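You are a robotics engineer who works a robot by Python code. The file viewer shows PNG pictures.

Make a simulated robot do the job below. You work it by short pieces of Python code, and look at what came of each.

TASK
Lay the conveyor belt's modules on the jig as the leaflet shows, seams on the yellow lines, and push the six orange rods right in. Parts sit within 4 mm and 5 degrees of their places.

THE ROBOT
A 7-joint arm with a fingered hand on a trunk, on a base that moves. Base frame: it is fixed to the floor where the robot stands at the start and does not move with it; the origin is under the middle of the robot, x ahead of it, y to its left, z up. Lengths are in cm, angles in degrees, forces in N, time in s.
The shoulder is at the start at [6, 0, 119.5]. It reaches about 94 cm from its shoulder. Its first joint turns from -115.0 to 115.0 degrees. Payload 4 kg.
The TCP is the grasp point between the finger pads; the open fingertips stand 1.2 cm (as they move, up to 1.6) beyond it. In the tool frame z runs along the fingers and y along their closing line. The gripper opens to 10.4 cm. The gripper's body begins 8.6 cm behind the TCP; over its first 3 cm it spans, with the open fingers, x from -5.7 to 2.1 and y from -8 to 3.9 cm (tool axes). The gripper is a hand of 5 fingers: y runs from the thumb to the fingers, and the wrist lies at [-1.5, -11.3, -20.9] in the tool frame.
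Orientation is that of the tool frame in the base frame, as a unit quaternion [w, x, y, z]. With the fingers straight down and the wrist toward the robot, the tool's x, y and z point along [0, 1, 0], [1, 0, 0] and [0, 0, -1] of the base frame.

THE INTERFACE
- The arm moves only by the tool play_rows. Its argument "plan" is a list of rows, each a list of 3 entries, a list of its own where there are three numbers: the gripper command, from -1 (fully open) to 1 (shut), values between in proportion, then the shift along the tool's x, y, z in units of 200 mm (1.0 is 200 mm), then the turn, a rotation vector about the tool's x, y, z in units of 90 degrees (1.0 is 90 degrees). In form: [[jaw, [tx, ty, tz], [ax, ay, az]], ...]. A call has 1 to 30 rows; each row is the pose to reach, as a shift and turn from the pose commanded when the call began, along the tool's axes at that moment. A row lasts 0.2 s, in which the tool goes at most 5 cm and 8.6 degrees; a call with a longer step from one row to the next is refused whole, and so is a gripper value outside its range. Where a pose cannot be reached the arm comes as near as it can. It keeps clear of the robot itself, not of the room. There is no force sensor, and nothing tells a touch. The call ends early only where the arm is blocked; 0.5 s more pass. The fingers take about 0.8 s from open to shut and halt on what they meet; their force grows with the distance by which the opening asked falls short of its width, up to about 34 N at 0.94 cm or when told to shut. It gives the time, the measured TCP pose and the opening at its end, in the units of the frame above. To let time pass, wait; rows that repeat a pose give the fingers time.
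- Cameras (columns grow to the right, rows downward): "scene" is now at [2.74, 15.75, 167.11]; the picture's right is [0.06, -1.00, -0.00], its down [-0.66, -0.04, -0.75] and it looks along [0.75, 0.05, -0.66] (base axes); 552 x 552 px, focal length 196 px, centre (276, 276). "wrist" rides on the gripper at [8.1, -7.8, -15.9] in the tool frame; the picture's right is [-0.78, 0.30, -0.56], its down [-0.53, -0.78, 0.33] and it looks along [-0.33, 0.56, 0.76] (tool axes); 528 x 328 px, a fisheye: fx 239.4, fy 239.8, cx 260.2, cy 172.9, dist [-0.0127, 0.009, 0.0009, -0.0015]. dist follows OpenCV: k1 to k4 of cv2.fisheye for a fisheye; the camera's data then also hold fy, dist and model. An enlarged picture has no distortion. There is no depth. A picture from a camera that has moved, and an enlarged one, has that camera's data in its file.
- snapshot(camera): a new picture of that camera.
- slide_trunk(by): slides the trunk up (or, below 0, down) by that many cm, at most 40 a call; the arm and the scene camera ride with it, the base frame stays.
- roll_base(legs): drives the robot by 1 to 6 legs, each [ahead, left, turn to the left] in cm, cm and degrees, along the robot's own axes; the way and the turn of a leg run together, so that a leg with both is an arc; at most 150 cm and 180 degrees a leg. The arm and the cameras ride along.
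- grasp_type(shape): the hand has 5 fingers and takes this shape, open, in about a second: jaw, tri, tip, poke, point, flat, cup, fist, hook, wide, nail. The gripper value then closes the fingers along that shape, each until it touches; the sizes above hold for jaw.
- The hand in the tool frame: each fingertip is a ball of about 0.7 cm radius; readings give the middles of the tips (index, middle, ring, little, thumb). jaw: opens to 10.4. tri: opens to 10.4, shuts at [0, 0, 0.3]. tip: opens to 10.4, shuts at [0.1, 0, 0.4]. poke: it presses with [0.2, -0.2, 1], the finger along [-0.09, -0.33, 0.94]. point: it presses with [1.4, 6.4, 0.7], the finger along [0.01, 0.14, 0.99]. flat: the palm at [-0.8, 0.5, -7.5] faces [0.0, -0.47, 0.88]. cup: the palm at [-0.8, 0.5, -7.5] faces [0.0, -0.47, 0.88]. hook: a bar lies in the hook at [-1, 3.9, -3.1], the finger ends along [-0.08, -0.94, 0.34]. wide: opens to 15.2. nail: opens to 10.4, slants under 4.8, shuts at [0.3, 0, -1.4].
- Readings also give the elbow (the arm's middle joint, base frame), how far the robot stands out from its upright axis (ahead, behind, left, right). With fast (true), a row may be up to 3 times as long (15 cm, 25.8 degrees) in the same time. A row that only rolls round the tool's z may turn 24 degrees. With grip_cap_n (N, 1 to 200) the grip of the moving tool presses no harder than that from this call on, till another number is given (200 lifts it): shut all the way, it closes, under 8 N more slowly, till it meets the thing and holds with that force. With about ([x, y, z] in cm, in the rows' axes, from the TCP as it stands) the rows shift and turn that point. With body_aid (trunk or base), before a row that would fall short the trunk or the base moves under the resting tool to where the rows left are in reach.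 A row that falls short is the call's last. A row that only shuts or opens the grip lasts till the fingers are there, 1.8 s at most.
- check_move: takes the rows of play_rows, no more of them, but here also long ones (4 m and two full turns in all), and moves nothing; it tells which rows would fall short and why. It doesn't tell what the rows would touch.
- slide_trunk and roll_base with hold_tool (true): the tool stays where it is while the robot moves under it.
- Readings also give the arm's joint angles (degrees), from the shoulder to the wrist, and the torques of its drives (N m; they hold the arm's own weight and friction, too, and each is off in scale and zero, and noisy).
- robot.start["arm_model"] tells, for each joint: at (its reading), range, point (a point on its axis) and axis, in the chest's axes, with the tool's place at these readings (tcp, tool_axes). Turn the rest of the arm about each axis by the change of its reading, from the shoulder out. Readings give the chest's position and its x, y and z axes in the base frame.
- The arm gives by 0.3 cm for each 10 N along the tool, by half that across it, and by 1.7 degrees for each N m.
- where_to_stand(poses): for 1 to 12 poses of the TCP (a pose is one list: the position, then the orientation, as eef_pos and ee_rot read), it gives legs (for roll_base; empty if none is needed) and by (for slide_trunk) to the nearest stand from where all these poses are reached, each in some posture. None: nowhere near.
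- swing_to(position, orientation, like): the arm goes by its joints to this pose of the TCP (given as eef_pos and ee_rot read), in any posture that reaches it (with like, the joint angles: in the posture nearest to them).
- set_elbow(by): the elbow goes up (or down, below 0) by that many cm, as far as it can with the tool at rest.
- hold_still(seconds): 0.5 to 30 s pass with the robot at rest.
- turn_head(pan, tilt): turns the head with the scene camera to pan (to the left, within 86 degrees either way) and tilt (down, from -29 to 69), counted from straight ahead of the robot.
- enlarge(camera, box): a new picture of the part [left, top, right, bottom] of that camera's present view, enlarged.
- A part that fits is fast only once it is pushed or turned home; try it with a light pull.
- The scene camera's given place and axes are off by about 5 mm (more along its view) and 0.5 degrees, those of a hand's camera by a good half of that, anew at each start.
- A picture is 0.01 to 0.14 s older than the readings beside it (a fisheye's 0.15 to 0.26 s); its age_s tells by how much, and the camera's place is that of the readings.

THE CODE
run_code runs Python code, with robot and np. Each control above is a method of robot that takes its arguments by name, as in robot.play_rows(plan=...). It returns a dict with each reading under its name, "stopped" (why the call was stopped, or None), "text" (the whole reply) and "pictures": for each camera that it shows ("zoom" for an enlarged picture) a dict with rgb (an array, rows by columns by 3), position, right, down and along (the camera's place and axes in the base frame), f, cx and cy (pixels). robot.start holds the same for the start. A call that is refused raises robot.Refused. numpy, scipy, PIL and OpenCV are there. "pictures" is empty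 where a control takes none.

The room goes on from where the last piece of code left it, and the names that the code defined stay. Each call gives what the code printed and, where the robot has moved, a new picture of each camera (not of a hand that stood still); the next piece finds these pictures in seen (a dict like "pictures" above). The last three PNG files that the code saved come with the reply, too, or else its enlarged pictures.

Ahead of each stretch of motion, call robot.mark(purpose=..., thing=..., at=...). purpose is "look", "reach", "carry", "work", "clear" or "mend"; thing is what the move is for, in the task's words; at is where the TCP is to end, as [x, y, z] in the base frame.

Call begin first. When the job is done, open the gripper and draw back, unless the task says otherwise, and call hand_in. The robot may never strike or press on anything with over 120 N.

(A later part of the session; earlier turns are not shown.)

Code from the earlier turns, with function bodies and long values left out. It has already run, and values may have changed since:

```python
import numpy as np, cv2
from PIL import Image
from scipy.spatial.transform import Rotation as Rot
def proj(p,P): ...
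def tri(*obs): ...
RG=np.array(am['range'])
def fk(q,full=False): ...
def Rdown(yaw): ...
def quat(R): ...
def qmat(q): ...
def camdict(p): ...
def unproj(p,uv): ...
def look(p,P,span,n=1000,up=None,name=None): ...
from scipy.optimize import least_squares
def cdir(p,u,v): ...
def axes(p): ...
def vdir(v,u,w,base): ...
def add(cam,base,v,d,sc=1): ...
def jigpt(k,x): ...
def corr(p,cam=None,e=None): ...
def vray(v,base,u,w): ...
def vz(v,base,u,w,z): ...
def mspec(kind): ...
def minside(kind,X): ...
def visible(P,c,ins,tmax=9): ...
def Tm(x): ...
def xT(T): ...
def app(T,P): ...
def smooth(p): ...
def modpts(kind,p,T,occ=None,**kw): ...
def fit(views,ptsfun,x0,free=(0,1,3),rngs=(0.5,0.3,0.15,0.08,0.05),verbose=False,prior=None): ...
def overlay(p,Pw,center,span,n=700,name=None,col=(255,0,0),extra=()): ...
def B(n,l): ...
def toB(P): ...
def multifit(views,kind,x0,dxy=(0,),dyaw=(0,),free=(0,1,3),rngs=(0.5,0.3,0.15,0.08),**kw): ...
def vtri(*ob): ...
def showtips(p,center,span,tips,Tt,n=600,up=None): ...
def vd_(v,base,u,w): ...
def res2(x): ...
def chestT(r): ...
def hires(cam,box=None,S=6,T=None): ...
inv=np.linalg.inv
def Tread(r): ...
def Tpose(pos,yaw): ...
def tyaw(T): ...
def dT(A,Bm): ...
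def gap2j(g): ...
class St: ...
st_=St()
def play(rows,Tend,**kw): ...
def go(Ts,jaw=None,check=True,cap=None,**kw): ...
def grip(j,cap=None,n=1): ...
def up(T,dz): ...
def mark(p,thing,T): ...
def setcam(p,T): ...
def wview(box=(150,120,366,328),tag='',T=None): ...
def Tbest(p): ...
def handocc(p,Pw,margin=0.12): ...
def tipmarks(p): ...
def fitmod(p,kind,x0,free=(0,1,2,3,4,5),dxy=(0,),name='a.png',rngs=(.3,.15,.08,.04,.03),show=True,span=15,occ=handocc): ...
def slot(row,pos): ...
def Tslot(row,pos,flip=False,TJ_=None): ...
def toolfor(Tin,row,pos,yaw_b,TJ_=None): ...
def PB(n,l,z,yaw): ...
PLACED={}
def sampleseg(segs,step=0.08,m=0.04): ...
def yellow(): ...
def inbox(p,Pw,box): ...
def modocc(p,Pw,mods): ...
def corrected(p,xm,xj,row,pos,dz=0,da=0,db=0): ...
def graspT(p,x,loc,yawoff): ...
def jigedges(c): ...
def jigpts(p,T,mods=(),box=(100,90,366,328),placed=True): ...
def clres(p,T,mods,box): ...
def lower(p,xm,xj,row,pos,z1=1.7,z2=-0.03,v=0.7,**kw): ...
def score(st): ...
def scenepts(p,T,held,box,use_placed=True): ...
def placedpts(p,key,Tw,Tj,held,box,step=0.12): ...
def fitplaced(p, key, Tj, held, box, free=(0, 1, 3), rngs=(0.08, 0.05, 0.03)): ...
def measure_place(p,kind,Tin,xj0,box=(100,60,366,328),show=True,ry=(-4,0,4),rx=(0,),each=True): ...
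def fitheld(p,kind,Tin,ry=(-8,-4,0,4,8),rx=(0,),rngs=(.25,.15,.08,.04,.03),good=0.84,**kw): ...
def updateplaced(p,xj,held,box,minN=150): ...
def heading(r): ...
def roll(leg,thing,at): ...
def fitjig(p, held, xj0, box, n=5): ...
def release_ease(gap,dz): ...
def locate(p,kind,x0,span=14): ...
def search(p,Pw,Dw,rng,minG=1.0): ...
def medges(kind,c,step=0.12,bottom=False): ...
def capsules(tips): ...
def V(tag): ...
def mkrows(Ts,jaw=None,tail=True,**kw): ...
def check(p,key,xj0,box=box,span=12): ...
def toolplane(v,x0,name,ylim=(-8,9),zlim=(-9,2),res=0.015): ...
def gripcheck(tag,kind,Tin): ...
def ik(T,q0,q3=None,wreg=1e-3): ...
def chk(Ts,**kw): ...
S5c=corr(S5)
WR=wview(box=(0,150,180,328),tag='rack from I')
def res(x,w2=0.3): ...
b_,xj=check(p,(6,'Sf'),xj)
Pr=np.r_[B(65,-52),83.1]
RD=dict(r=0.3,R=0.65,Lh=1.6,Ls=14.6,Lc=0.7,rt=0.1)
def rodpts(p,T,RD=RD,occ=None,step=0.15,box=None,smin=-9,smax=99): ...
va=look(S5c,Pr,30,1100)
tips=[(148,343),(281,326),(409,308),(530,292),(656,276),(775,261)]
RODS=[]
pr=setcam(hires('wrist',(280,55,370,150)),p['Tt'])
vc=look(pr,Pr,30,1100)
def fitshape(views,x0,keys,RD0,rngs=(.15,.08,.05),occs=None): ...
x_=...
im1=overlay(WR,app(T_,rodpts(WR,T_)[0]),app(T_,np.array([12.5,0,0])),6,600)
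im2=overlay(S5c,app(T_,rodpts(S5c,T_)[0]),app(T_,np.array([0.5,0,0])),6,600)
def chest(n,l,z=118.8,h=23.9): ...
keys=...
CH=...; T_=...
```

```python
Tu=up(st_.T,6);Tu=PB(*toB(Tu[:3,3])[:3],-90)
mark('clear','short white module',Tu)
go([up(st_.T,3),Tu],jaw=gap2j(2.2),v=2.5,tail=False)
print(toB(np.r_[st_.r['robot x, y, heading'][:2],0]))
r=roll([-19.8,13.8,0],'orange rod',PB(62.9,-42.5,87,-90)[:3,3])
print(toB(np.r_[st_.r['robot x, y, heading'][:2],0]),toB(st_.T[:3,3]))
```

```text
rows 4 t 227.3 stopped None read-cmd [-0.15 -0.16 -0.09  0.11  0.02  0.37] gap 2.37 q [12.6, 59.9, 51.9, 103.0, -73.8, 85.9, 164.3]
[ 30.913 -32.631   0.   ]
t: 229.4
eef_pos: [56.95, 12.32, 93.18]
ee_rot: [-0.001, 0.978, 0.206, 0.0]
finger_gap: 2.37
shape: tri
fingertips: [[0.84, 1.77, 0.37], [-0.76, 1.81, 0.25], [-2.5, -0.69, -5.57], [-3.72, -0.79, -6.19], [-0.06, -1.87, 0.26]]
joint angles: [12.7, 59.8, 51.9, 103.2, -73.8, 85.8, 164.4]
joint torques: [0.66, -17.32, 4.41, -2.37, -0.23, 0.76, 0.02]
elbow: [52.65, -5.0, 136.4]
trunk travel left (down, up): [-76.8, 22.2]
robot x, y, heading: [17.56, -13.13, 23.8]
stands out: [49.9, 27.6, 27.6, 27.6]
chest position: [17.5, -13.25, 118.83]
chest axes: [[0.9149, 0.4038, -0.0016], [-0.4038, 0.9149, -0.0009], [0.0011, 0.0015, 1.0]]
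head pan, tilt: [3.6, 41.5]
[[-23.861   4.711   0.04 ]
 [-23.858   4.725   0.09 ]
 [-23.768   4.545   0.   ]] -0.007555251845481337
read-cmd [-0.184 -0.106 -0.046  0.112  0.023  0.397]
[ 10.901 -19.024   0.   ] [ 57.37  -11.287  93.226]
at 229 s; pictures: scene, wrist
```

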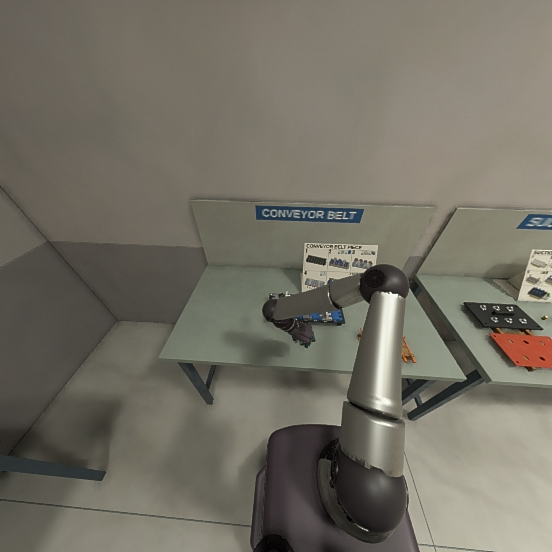

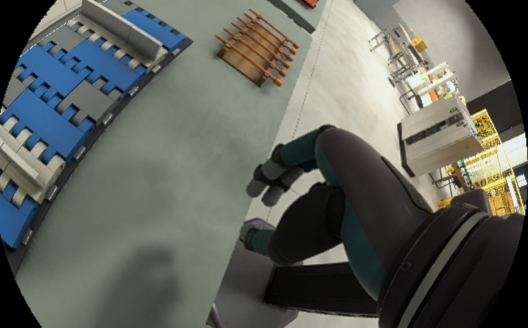

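```python
p=wview((0,0,310,260),'front face')
fb=(0,0,310,260)
xj=fitjig(p,[],xj,fb)
for key in PLACED:
    x_,s_=fitplaced(p,key,Tm(xj),[],fb)
    if x_ is not None: print('  ',key,(x_[:4]-np.r_[slot(*key),0]).round(2),s_)
look(p,app(Tm(xj),np.array([-6,2,1.])),32,1200,name='a.png')
print(proj(p,app(p['Tt'],np.array([[10,0,.3],[0,0,.3],[-4.7,0,.3],[-6.2,0,.3],[14,0,.3]])))/6)
```

```text
jig [81.336 18.906 84.654 23.265 -0.183  0.224] ['865/965 in, mad 0.50px']
   (4, 'Lb') [-0.04 -0.06  0.    0.1 ] ['338/351 in, mad 0.34px']
   (5, 'Lf') [-0.09 -0.06  0.   -0.14] ['441/461 in, mad 0.37px']
   (3, 'Lf') [-0.05  0.02  0.    0.22] ['422/439 in, mad 0.38px']
   (1, 'Lf') [-0.07  0.05  0.    0.21] ['117/126 in, mad 0.47px']
   (2, 'Lb') [-0.03  0.05  0.    0.32] ['85/96 in, mad 0.25px']
   (3, 'Sb') [-0.05  0.01  0.    0.06] ['48/48 in, mad 0.18px']
   (4, 'Sf') [-0.14 -0.07  0.    0.04] ['266/272 in, mad 0.30px']
   (2, 'Sf') [-0.02  0.04  0.    0.09] ['352/389 in, mad 0.72px']
[[149.454 146.743]
 [256.395 213.607]
 [296.948 236.834]
 [308.071 243.008]
 [107.868 118.32 ]]
at 229 s; pictures: a.png
```

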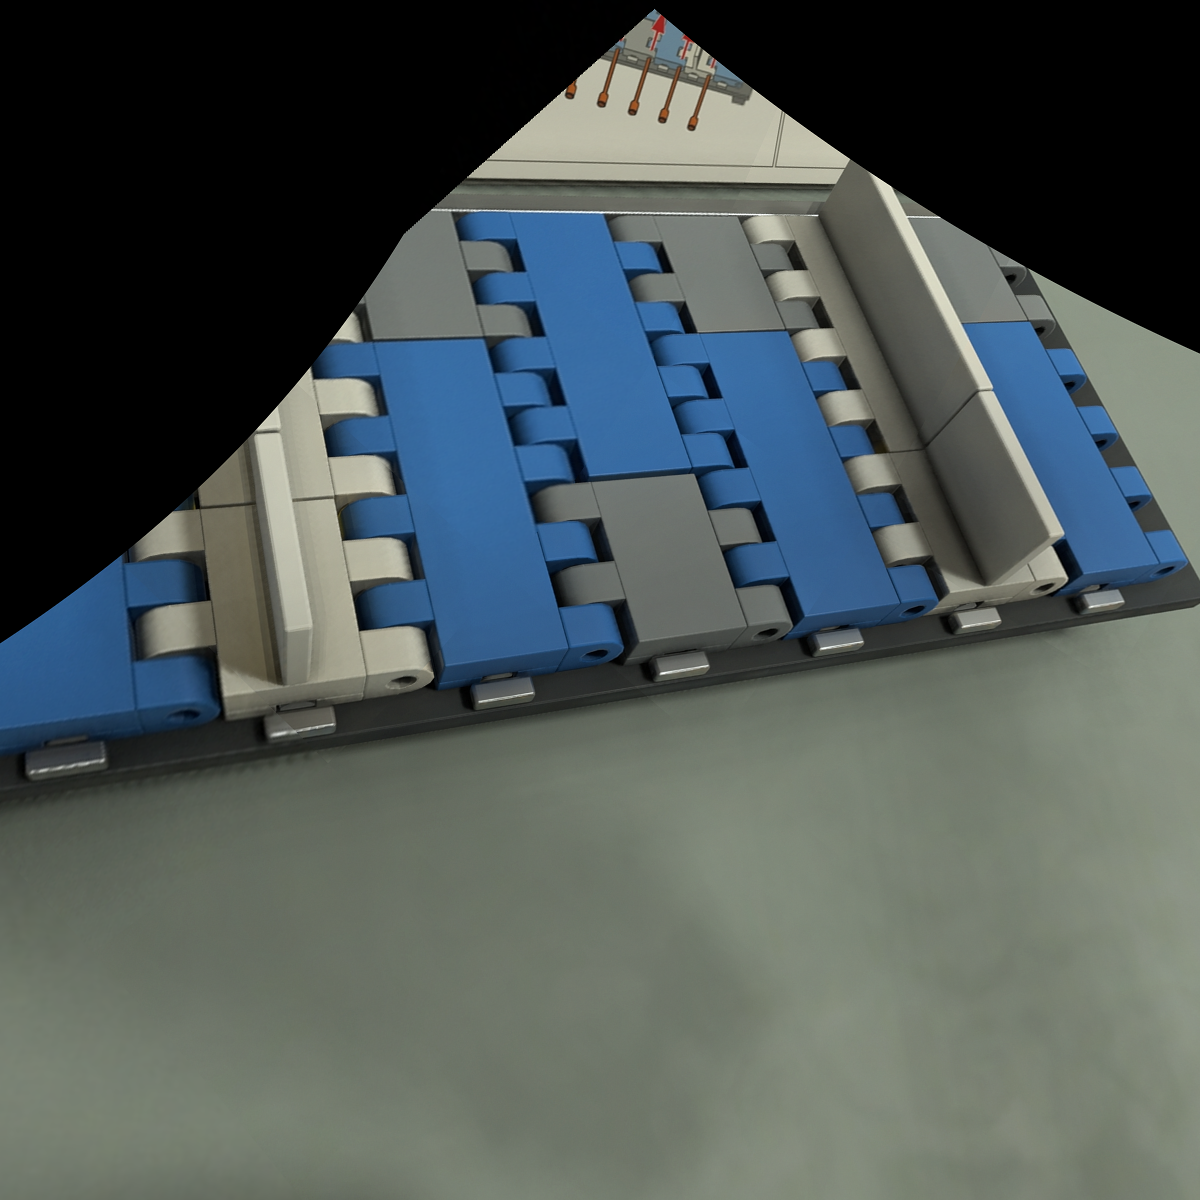

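```python
Th=PB(62.9,-42.55,85.6,-90)
mark('reach','orange rod',PB(62.9,-42.55,83.2,-90))
go([PB(62.5,-40,88,-90),Th],jaw=gap2j(1.8),v=4)
rb=(100,90,330,300)
p=wview(rb,'hover rod1')
x0=RODS[0].copy();x0[2]=82.9
xr,st=fit([p],lambda p,T:rodpts(p,T,occ=handocc,box=rb),x0,free=(0,1,3),rngs=(.5,.3,.15,.08));print(toB(xr[:3]),xr[3:],st)
xr,st=fit([p],lambda p,T:rodpts(p,T,occ=handocc,box=rb),xr,free=(0,1,2,3),rngs=(.08,.05,.03));print(toB(xr[:3]),xr[3:],st)
overlay(p,app(Tm(xr),rodpts(p,Tm(xr),occ=handocc,box=rb)[0]),app(Tm(xr),np.array([7,0,0.])),20,1200,'a.png');
```

```text
rows 13 t 232.3 stopped None read-cmd [ 0.09 -0.07 -0.1   0.2   0.16  0.39] gap 1.92 q [42.1, 65.6, 36.2, 93.8, -94.3, 62.8, 138.0]
[ 58.163 -42.545  82.9  ] [23.119  0.     0.   ] ['149/158 in, mad 0.38px']
[ 58.21  -42.698  82.547] [23.121  0.     0.   ] ['156/161 in, mad 0.23px']
at 232 s; pictures: scene, wrist, a.png
```

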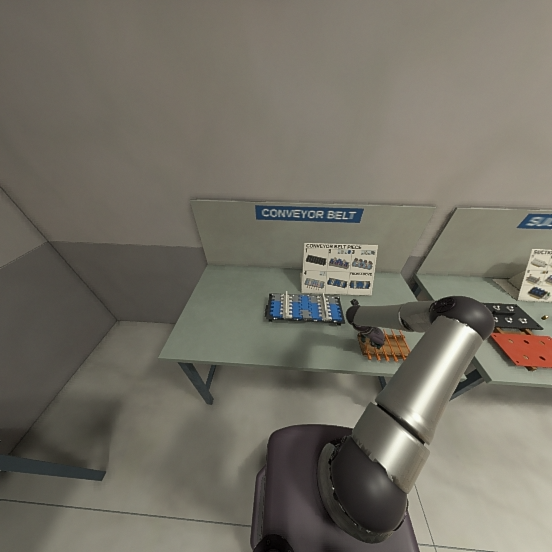

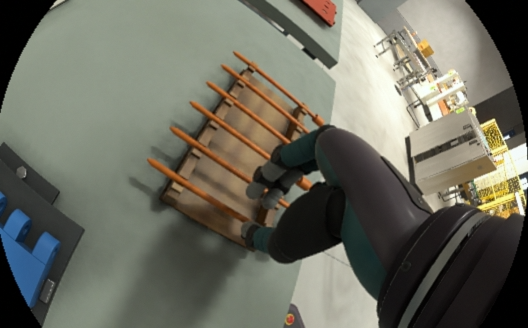

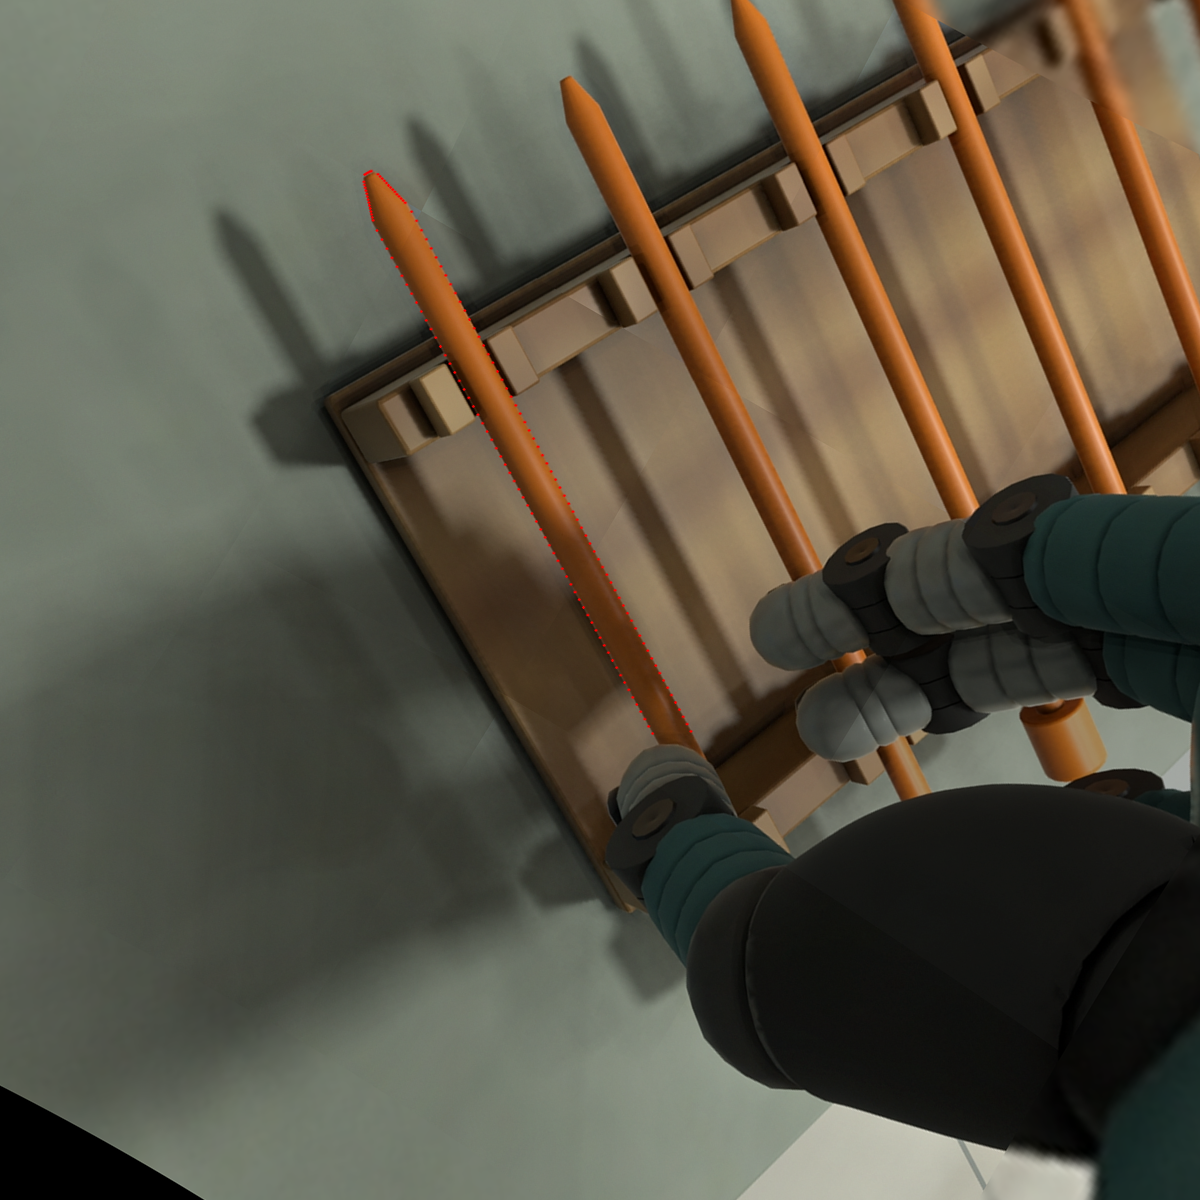

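```python
def fitRD(views_x,keys,RD0,rng=0.06,iters=3,free=(0,1,3),occ=None,box=None):
    # joint fit of shape and poses; views_x: list of (p,x)
    RDx=dict(RD0);xs=[np.array(x,float) for p,x in views_x];free=list(free)
    for it in range(iters):
        M=[]
        for (p,_),x in zip(views_x,xs):
            T=Tm(x);P,D=rodpts(p,T,RDx,occ=occ,box=box);ppc=p['f']/np.linalg.norm(p['position']-x[:3])
            q,n,ok,g=search(p,app(T,P),D@T[:3,:3].T,max(rng*ppc,2.0));M.append((P[ok],q[ok],n[ok]))
        def deform(P,R2):
            s=P[:,0];rad=np.hypot(P[:,1],P[:,2]);u=P[:,1:]/rad[:,None];a=RDx;b=R2
            s2=np.interp(s,[-a['Lh'],0,a['Ls']-a['Lc'],a['Ls']],[-b['Lh'],0,b['Ls']-b['Lc'],b['Ls']])
            dr=np.where(rad>.45,b['R']-a['R'],np.interp(s,[a['Ls']-a['Lc'],a['Ls']],[b['r']-a['r'],b['rt']-a['rt']]))
            return np.c_[s2,u*(rad+dr)[:,None]]
        def f(y):
            R2=dict(RDx);R2.update(zip(keys,y[:len(keys)]));o=[];k=len(keys)
            for (p,_),x,(P,q,n) in zip(views_x,xs,M):
                xx=x.copy();xx[free]=y[k:k+len(free)];k+=len(free);o.append(((proj(p,app(Tm(xx),deform(P,R2)))-q)*n).sum(1)/.5)
            return np.concatenate(o)
        s=least_squares(f,np.r_[[RDx[k] for k in keys],np.concatenate([x[free] for x in xs])],loss='cauchy')
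        RDx.update(zip(keys,s.x[:len(keys)]));k=len(keys)
        for x in xs: x[free]=s.x[k:k+len(free)];k+=len(free)
    return RDx,xs
for x in RODS: x[2]=82.9;x[:2]+=B(0.1,0)-B(0,0)
R1,xs=fitRD([(S5c,x) for x in RODS],['r','R','Lh','Ls','Lc'],dict(RD,R=.62,Lh=1.5,Ls=14.7,Lc=.6),rng=0.2);print(R1)
for x in xs: print(toB(x[:3]),x[3]-23.4)
RODS=xs;RD.update(R=R1['R'],Lh=R1['Lh'],Ls=R1['Ls'],Lc=.6)
ONRACK=list(range(6))
def rackpts(p,T,idx=None,box=None):
    Ps=[];Ds=[]
    for i in (ONRACK if idx is None else idx):
        Ti=inv(Tm(XR0))@Tm(RODS[i]);P,D=rodpts(p,T@Ti,RD,occ=handocc,box=box,smin=0.3);Ps.append(app(Ti,P));Ds.append(D@Ti[:3,:3].T)
    return np.vstack(Ps),np.vstack(Ds)
XR0=np.r_[B(65,-52),82.9,23.4,0,0]
p2=wview((130,40,330,260),'hover rod1 all');rb2=(130,40,330,260)
xk,st=fit([p2],lambda p,T:rackpts(p,T,box=rb2),XR0,free=(0,1,2,3),rngs=(.3,.15,.08,.05));print(toB(xk[:3]),xk[3:],st)
xk6,st=fit([p2],lambda p,T:rackpts(p,T,box=rb2),xk,free=range(6),rngs=(.08,.05));print(toB(xk6[:3]),xk6[3:],st)
for k_ in(xk,xk6):
    x_=xT(Tm(k_)@inv(Tm(XR0))@Tm(RODS[0]));print('rod1',toB(app(Tm(x_),np.array([4.8,0,0]))),x_[3:])
R2,xs2=fitRD([(p2,x_)],['r','Lc','rt'],RD,occ=handocc,box=rb2);print(R2)
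```

```text
{'r': np.float64(0.29449363772197834), 'R': np.float64(0.6378958599721783), 'Lh': np.float64(1.4374777888722834), 'Ls': np.float64(14.685846105337633), 'Lc': np.float64(0.5663583746851176), 'rt': 0.1}
[ 58.106 -42.57   82.9  ] 0.06309429951078016
[ 58.113 -46.349  82.9  ] 0.05270159842341471
[ 58.108 -50.123  82.9  ] 0.07516603604858929
[ 58.112 -53.749  82.9  ] 0.02335562548414316
[ 58.109 -57.663  82.9  ] 0.03199348364162091
[ 58.12  -61.427  82.9  ] -0.034005828823126194
[ 64.907 -52.038  82.865] [23.077  0.     0.   ] ['1005/1038 in, mad 0.34px']
[ 64.909 -52.019  82.889] [23.167 -0.112  0.109] ['1004/1038 in, mad 0.34px']
rod1 [ 62.866 -42.591  82.865] [23.14  0.    0.  ]
rod1 [ 62.853 -42.576  82.903] [23.23  -0.113  0.109]
{'r': np.float64(0.29361008579011344), 'R': np.float64(0.6378958599721783), 'Lh': np.float64(1.4374777888722834), 'Ls': np.float64(14.685846105337633), 'Lc': np.float64(0.598685046623526), 'rt': np.float64(0.09620695255063955)}
at 232 s; pictures: 1281_zoom.png, 1282_zoom.png, 1283_zoom.png
```

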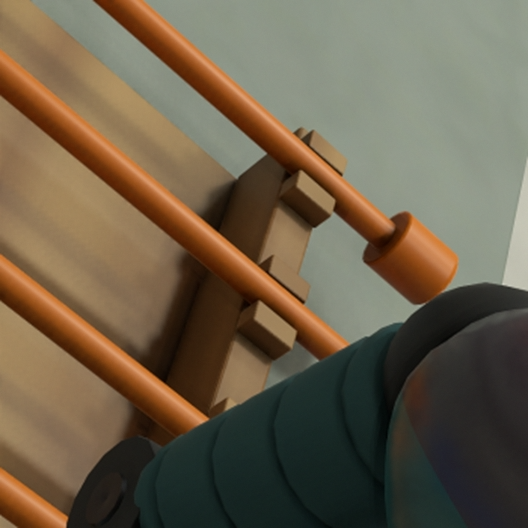

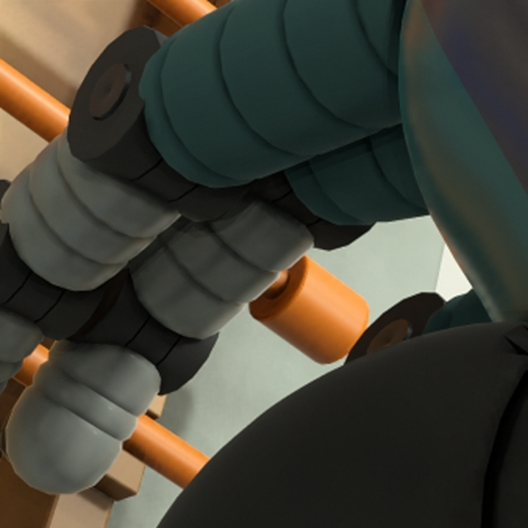

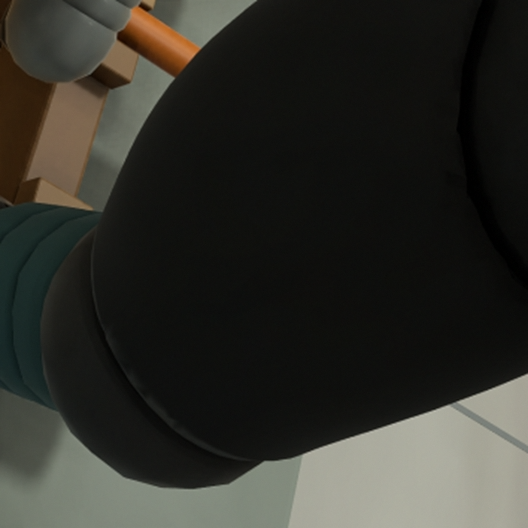

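```python
RD.update(r=0.294,Lc=0.6,rt=0.096,Ls=14.69,Lh=1.45,R=0.64)
SG=4.9
TinR=np.diag([1.,-1,-1,1]);TinR[:3,3]=[-SG,0,0.30]   # rod in tool
def rodgrasp(p,xr):
    Tn=Tm(xr)@inv(TinR);return p['Tcmd']@inv(p['Tt'])@Tn
def rodintool(p,xr):
    T=inv(p['Tt'])@Tm(xr);a=T[:3,3];d=T[:3,0]
    return 'neck x %.2f | at TCP y %.2f z %.2f | yaw %.2f pitch(+tip down) %.2f | tip %s'%(a[0],*(a-d*a[0]/d[0])[1:],np.degrees(np.arctan2(d[1],d[0])),np.degrees(np.arcsin(d[2])),(a+d*RD['Ls']).round(2))
xr=xT(Tm((xk+xk6)/2)@inv(Tm(XR0))@Tm(RODS[0]));xr[4:]=0
Tg=rodgrasp(p2,xr);print(dT(st_.T,Tg))
go(Tg,jaw=gap2j(1.6),v=1.2)
p=wview(rb2,'at rod1')
xk,st=fit([p],lambda p,T:rackpts(p,T,box=rb2),xk,free=(0,1,2,3),rngs=(.3,.15,.08,.05));print(toB(xk[:3]),xk[3:],st)
xk6,st=fit([p],lambda p,T:rackpts(p,T,box=rb2),xk,free=range(6),rngs=(.08,.05));print(toB(xk6[:3]),xk6[3:],st)
for k_ in(xk,xk6): print(rodintool(p,xT(Tm(k_)@inv(Tm(XR0))@Tm(RODS[0]))))
print(p['tips'])
look(p,app(p['Tt'],np.array([2,0,0.])),16,1100,name='a.png');
```

```text
[ 0.028  0.019 -2.371 -0.201 -0.159 -0.604]
rows 5 t 233.5 stopped None read-cmd [ 0.01 -0.1  -0.16  0.4   0.32  0.52] gap 1.55 q [40.9, 68.5, 34.4, 92.0, -95.6, 61.9, 139.8]
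[ 64.852 -51.944  82.711] [23.009  0.     0.   ] ['948/1023 in, mad 0.34px']
[ 64.844 -51.909  82.751] [23.198 -0.2    0.188] ['976/1019 in, mad 0.20px']
neck x -4.89 | at TCP y -0.09 z 0.44 | yaw 0.24 pitch(+tip down) -0.07 | tip [ 9.8  -0.05  0.43]
neck x -4.93 | at TCP y -0.12 z 0.38 | yaw 0.05 pitch(+tip down) -0.27 | tip [ 9.76 -0.11  0.33]
[[ 0.98  1.47  0.39]
 [-0.89  1.52  0.36]
 [-2.49 -0.69 -5.46]
 [-3.53 -0.72 -6.19]
 [-0.03 -1.55  0.28]]
at 233 s; pictures: scene, wrist, a.png
```

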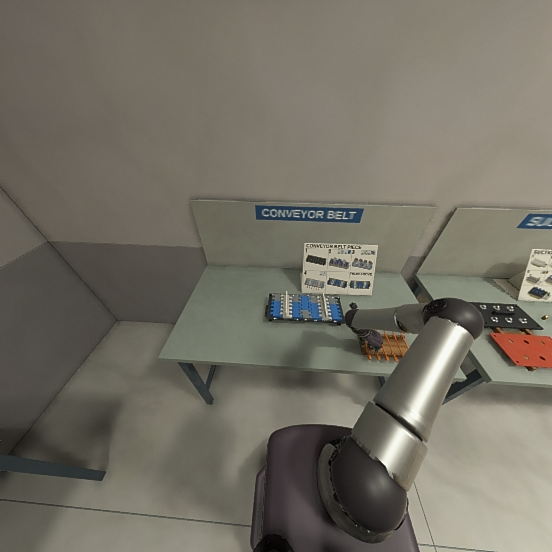

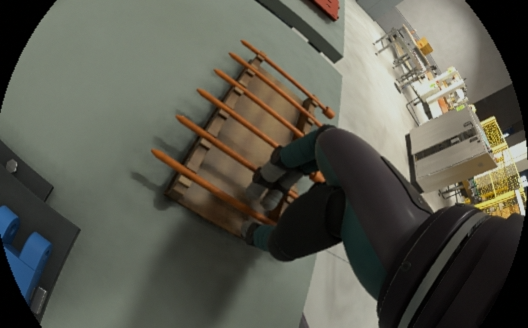

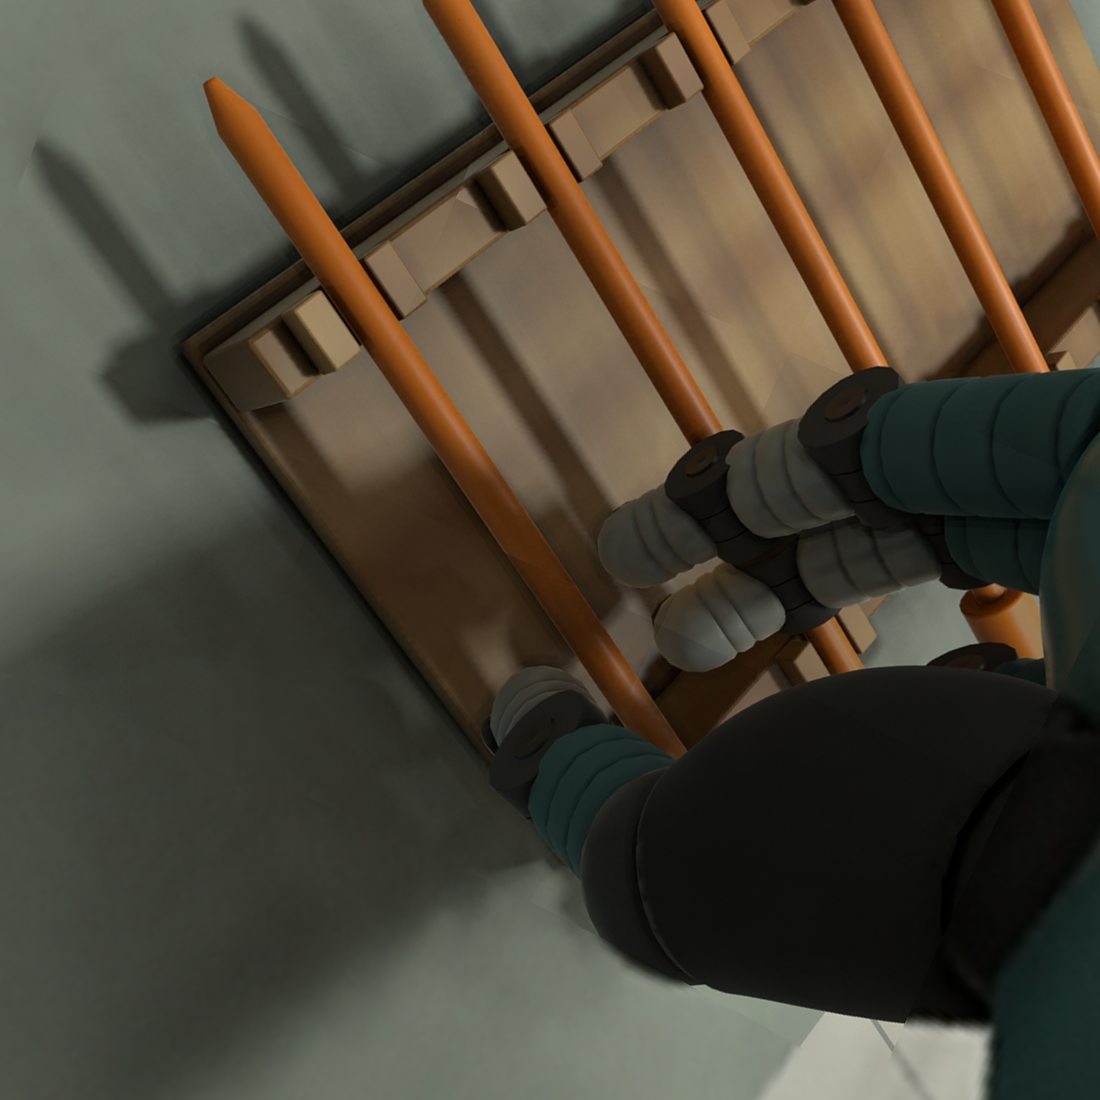

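```python
Tg=st_.T.copy();Tg[:3,3]+=Tg[:3,:3]@np.array([0,-0.07,0.13])
go(Tg,v=0.5,tail=False)
grip(1,cap=6,n=2)
ONRACK.remove(0)
def fitrod(p,x0,box=rb,rngs=(.3,.15,.08,.05,.03),free=(0,1,2,3,4)):
    f=lambda p,T:rodpts(p,T,RD,occ=handocc,box=box,step=0.08,smin=0.3)
    x,st=fit([p],f,x0,free=(0,1,3),rngs=rngs[:3]);x,st=fit([p],f,x,free=free,rngs=rngs[-2:]);print('rod',rodintool(p,x),st);return x
p=wview(rb,'pinched rod1')
xr=fitrod(p,xT(p['Tt']@TinR));_=fitrod(p,xT(p['Tt']@TinR),free=(0,1,3))
look(p,app(p['Tt'],np.array([2,0,0.])),16,1100,name='a.png');
```

```text
rows 1 t 234.0 stopped None read-cmd [ 0.13 -0.2  -0.06  0.43  0.2   0.39] gap 1.55 q [40.7, 68.7, 34.3, 92.0, -95.7, 61.9, 140.0]
rows 2 t 235.5 stopped None read-cmd [ 0.11 -0.15 -0.1   0.4   0.32  0.52] gap 0.02 q [40.7, 68.8, 34.3, 92.0, -95.7, 61.8, 140.0]
tips [[0.67, 0.83, 0.36], [-0.96, 0.8, 0.44], [-2.43, -0.67, -5.98], [-3.49, -0.76, -6.69], [-0.03, -0.81, 0.31]]
rod neck x -5.33 | at TCP y -0.11 z -0.18 | yaw -1.62 pitch(+tip down) -2.48 | tip [ 9.34 -0.37 -0.58] ['137/253 in, mad 0.49px']
rod neck x -5.29 | at TCP y 0.13 z 0.30 | yaw -0.33 pitch(+tip down) 0.00 | tip [9.4  0.07 0.3 ] ['131/252 in, mad 0.88px']
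at 236 s; pictures: scene, wrist, a.png
```

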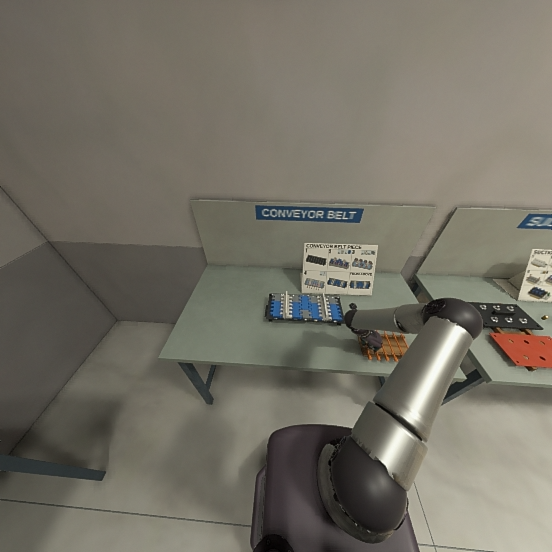

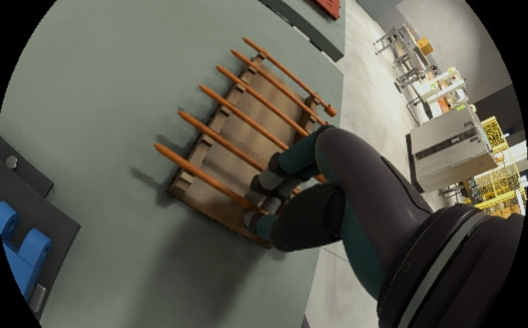

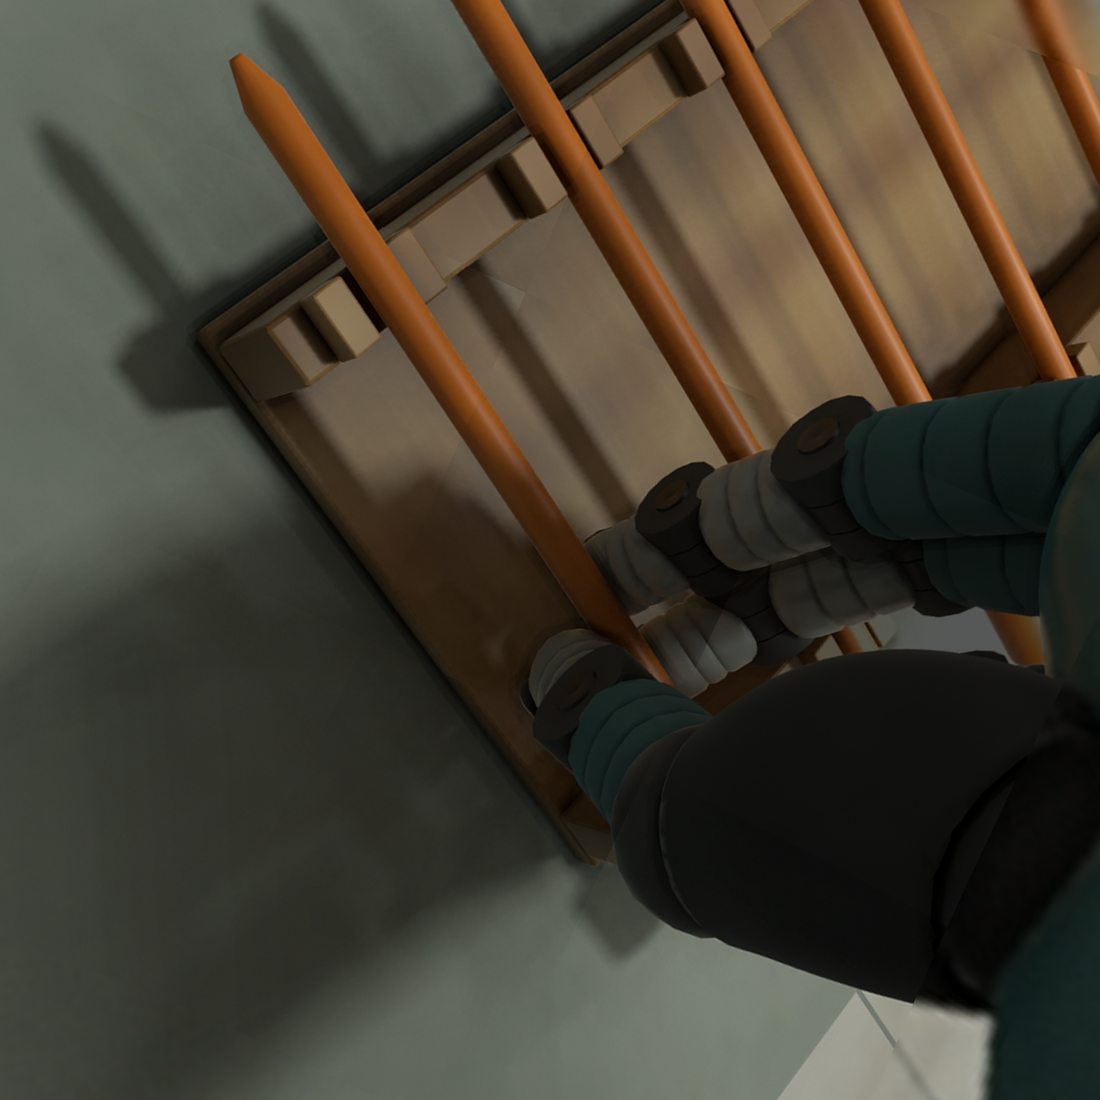

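```python
def fitrod(p,x0,box=rb,starts=None,show=True,free=(0,1,2,3,4)):
    f=lambda p,T:rodpts(p,T,RD,occ=handocc,box=box,step=0.08,smin=0.3);best=None
    if starts is None: starts=[(0,0)]+[(a,b) for a in(-.3,0,.3,.6) for b in(-3,0,3) if (a,b)!=(0,0)]
    for dz,dp in starts:
        C=Tm([SG,0,dz,0,dp,0])@Tm([-SG,0,0,0])
        x,st=fit([p],f,xT(Tm(x0)@C),free=(0,1,3),rngs=(.25,.12));x,st=fit([p],f,x,free=free,rngs=(.1,.06,.04,.03))
        if best is None or score(st)>best[0]: best=(score(st),x,st)
        if best[0]>0.93: break
    print('rod',rodintool(p,best[1]),best[2]);x=best[1]
    if show: overlay(p,app(Tm(x),f(p,Tm(x))[0]),app(Tm(x),np.array([8.5,0,0.])),15,1100,'a.png')
    return x
xr=fitrod(p,xT(p['Tt']@TinR));print(toB(xr[:3]),xr[3:])
look(p,app(p['Tt'],np.array([0,0,0.])),7,1000,name='b.png');
uv=proj(camdict(robot.snapshot(camera='scene')['pictures']['scene']),p['Tt'][:3,3])
S7=corr(hires('scene',[uv[0]-30,uv[1]-30,uv[0]+30,uv[1]+30]));look(S7,p['Tt'][:3,3],20,900,name='c.png');
```

```text
rod neck x -4.92 | at TCP y 0.03 z -0.21 | yaw 0.34 pitch(+tip down) -0.33 | tip [ 9.76  0.09 -0.26] ['265/267 in, mad 0.18px']
[ 58.031 -42.562  83.234] [22.972 -0.261  0.248]
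at 236 s; pictures: a.png, b.png, c.png
```

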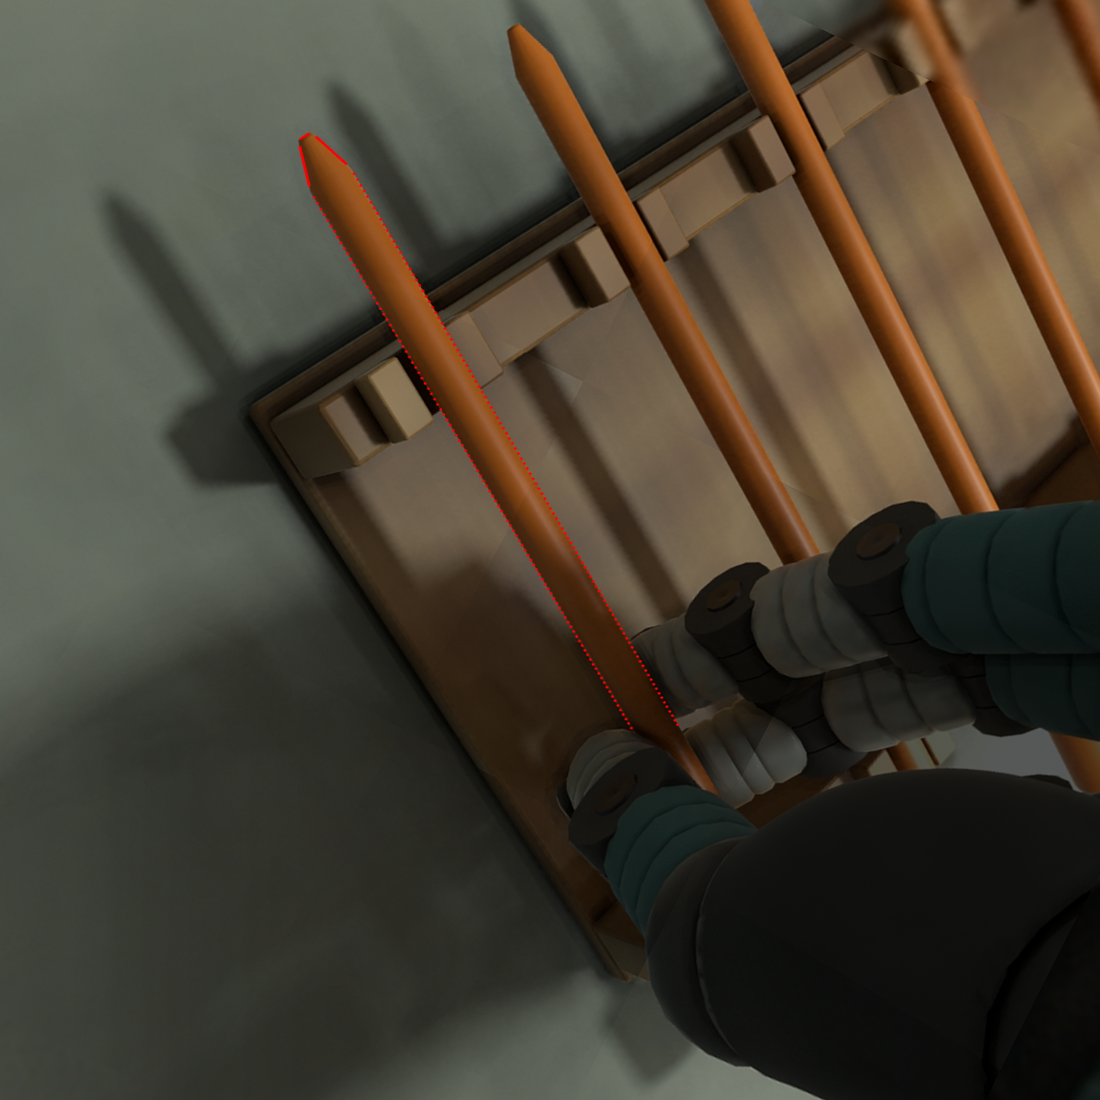

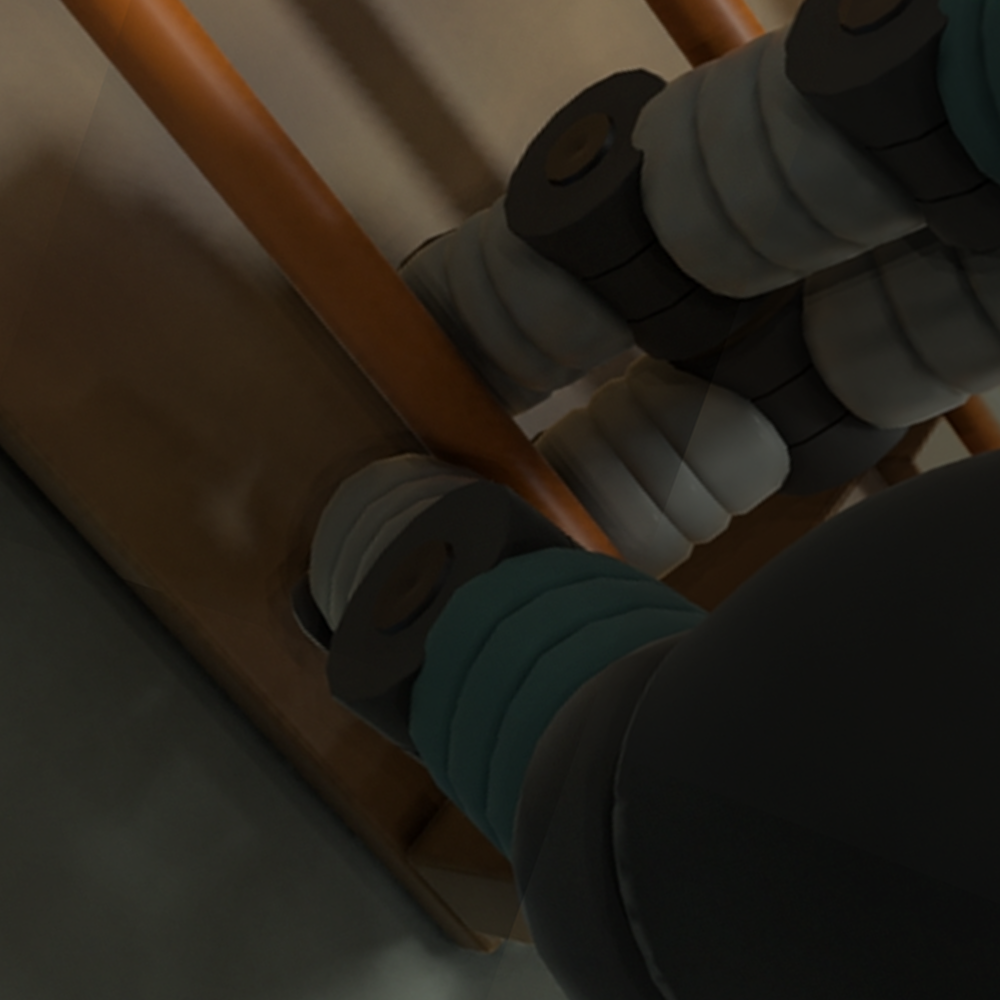

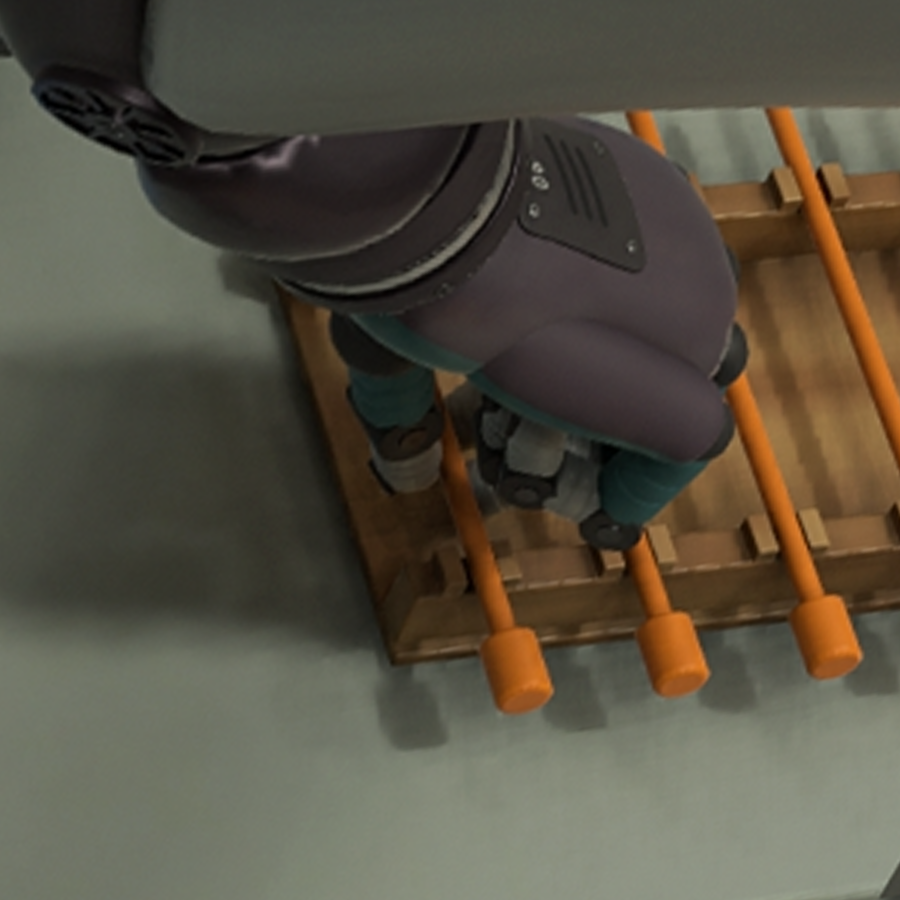

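```python
XJ2=np.array([81.48,18.88,84.48,23.2,0,0])
def holeT(k,xj,s,db=0,dz=0):
    """rod pose with its tip s cm inside the belt's front face at hole k (1..6)"""
    return Tm(xj)@Tm([-7.5+s-RD['Ls'],17.5-5*k+db,0.8+dz,0])
def rodcmd(p,xr,Trod):
    Tin=inv(p['Tt'])@Tm(xr);Tin=noroll(Tin)
    return p['Tcmd']@inv(p['Tt'])@Trod@inv(Tin)
def noroll(Tin):
    d=Tin[:3,0];y=np.cross([0,0,-1.],d);y/=np.linalg.norm(y);T=Tin.copy();T[:3,1]=y;T[:3,2]=np.cross(d,y);return T
TinH=noroll(inv(p['Tt'])@Tm(xr))
Tp=holeT(1,XJ2,-1.5)@inv(TinH);print(toB(Tp[:3,3]),xT(Tp))
mark('carry','orange rod',holeT(1,XJ2,7.3)@inv(TinH))
Tm_=Tp.copy();Tm_[:2,3]+=B(-1,-3)-B(0,0);Tm_[2,3]+=0.5
go([up(st_.T,2.8),Tm_,Tp],v=3.2,blend=1.5)
ib=(70,70,310,290)
p=wview(ib,'pre1')
xr=fitrod(p,xT(p['Tt']@TinH),ib)
```

```text
[63.554 -2.436 85.073] [  59.295   23.005   85.073   23.544    0.328 -179.998]
rows 18 t 239.5 stopped None read-cmd [-0.1  -0.03 -0.01 -0.05  0.01  0.47] gap 0.01 q [-2.7, 77.0, 48.1, 77.7, -77.4, 88.6, 161.2]
rod neck x -4.92 | at TCP y 0.12 z -0.13 | yaw 1.44 pitch(+tip down) 0.04 | tip [ 9.77  0.36 -0.13] ['264/265 in, mad 0.11px']
at 240 s; pictures: scene, wrist, a.png
```

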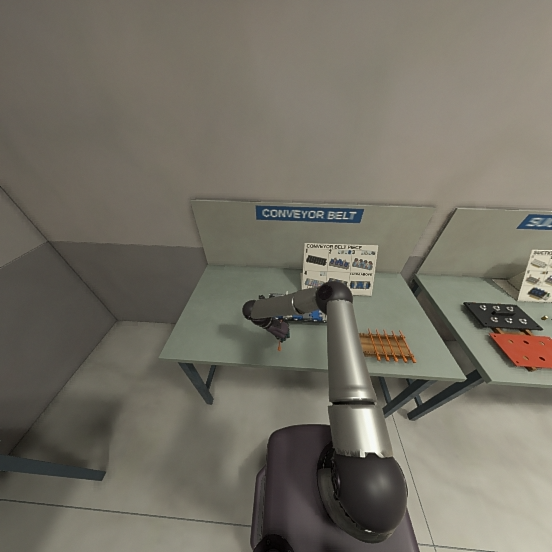

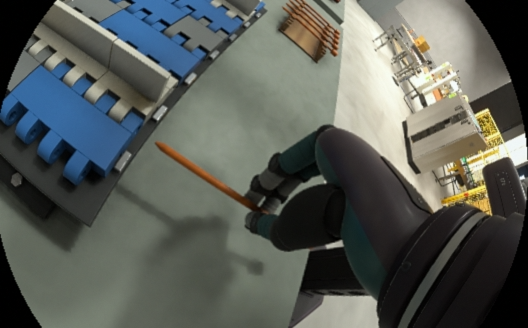

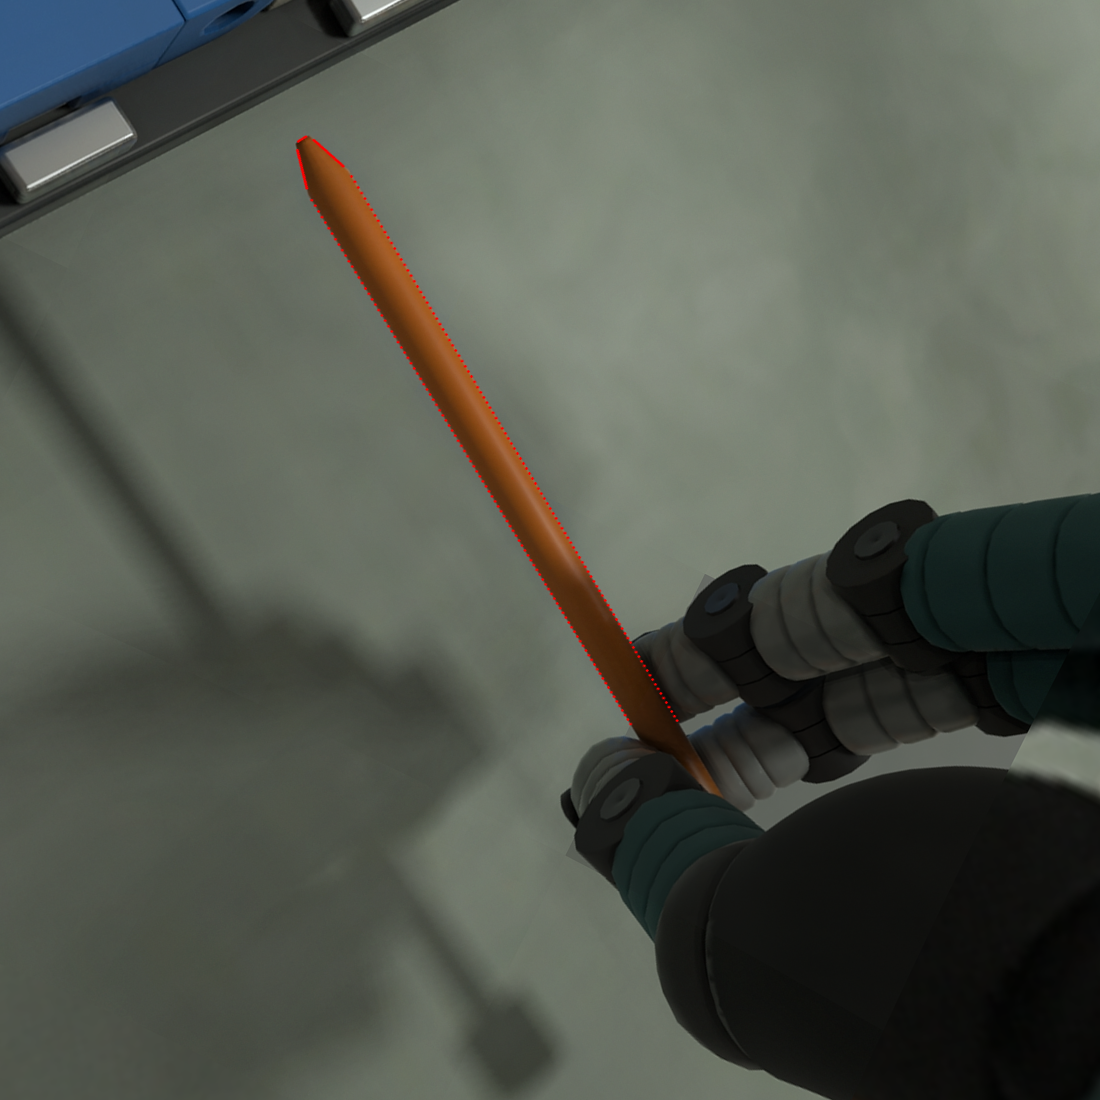

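```python
ib=(10,0,300,260)
def holepts(k,Tj,n=24):
    key=[(k,q) for q in('Lf','Sf') if (k,q) in PLACED][0];T=Tj@PLACED[key][1]
    if (inv(Tj)@T)[0,0]<0: T=T@Tm([0,0,0,180])
    hl=mspec(PLACED[key][0])[0];th=np.linspace(0,2*np.pi,n,endpoint=False)
    return app(T,np.c_[np.full(n,-hl),-2.5+0.39*np.cos(th),0.8+0.39*np.sin(th)]),app(T,np.array([-hl,-2.5,0.8]))
def preins(k,TinH,xj0,tag,upd=True):
    p=wview(ib,tag);xr=fitrod(p,xT(p['Tt']@TinH),ib,show=False)
    xj=fitjig(p,[],xj0,ib)
    for key in PLACED:
        if key[0] in(k,k+1):
            x_,s_=fitplaced(p,key,Tm(xj),[],ib)
            if x_ is not None:
                print('  ',key,(x_[:4]-np.r_[slot(*key),0]).round(2),s_)
                if upd and score(s_)>0.8 and int(s_[0].split('/')[0])>100: PLACED[key]=(PLACED[key][0],Tm(x_))
    Tj=Tm(xj);H,hc=holepts(k,Tj);hj=app(inv(Tj),hc);R_=inv(Tj)@Tm(xr);tip=app(R_,np.array([RD['Ls'],0,0]))
    print('hole',hj.round(2),'tip-hole',(tip-hj).round(2),'rod yaw,pitch',xT(R_)[3:5].round(2))
    overlay(p,app(Tm(xr),rodpts(p,Tm(xr),RD,occ=handocc,box=ib,smin=.3)[0]),hc,10,1000,'a.png',extra=[(app(Tj,scenepts(p,Tj,[],ib)[0]),(0,255,255)),(H,(255,255,0))])
    return p,xr,xj,hj
p,xr,xj,hj=preins(1,TinH,XJ2,'pre1')
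```

```text
rod neck x -4.92 | at TCP y 0.14 z -0.10 | yaw 1.31 pitch(+tip down) -0.18 | tip [ 9.77  0.36 -0.13] ['264/264 in, mad 0.07px']
jig [81.583 18.773 84.559 23.162 -0.138 -0.084] ['888/1054 in, mad 0.60px']
   (1, 'Lf') [-0.05  0.04  0.    0.05] ['470/505 in, mad 0.51px']
   (2, 'Lb') [-0.01  0.02  0.    0.15] ['190/257 in, mad 0.41px']
   (1, 'Sb') [-0.01 -0.02  0.    0.22] ['46/50 in, mad 0.18px']
   (2, 'Sf') [-0.01  0.03  0.    0.17] ['279/327 in, mad 0.73px']
hole [-7.5  12.54  0.8 ] tip-hole [-1.61 -0.09 -0.19] rod yaw,pitch [-0.45  0.32]
at 240 s; pictures: a.png
```

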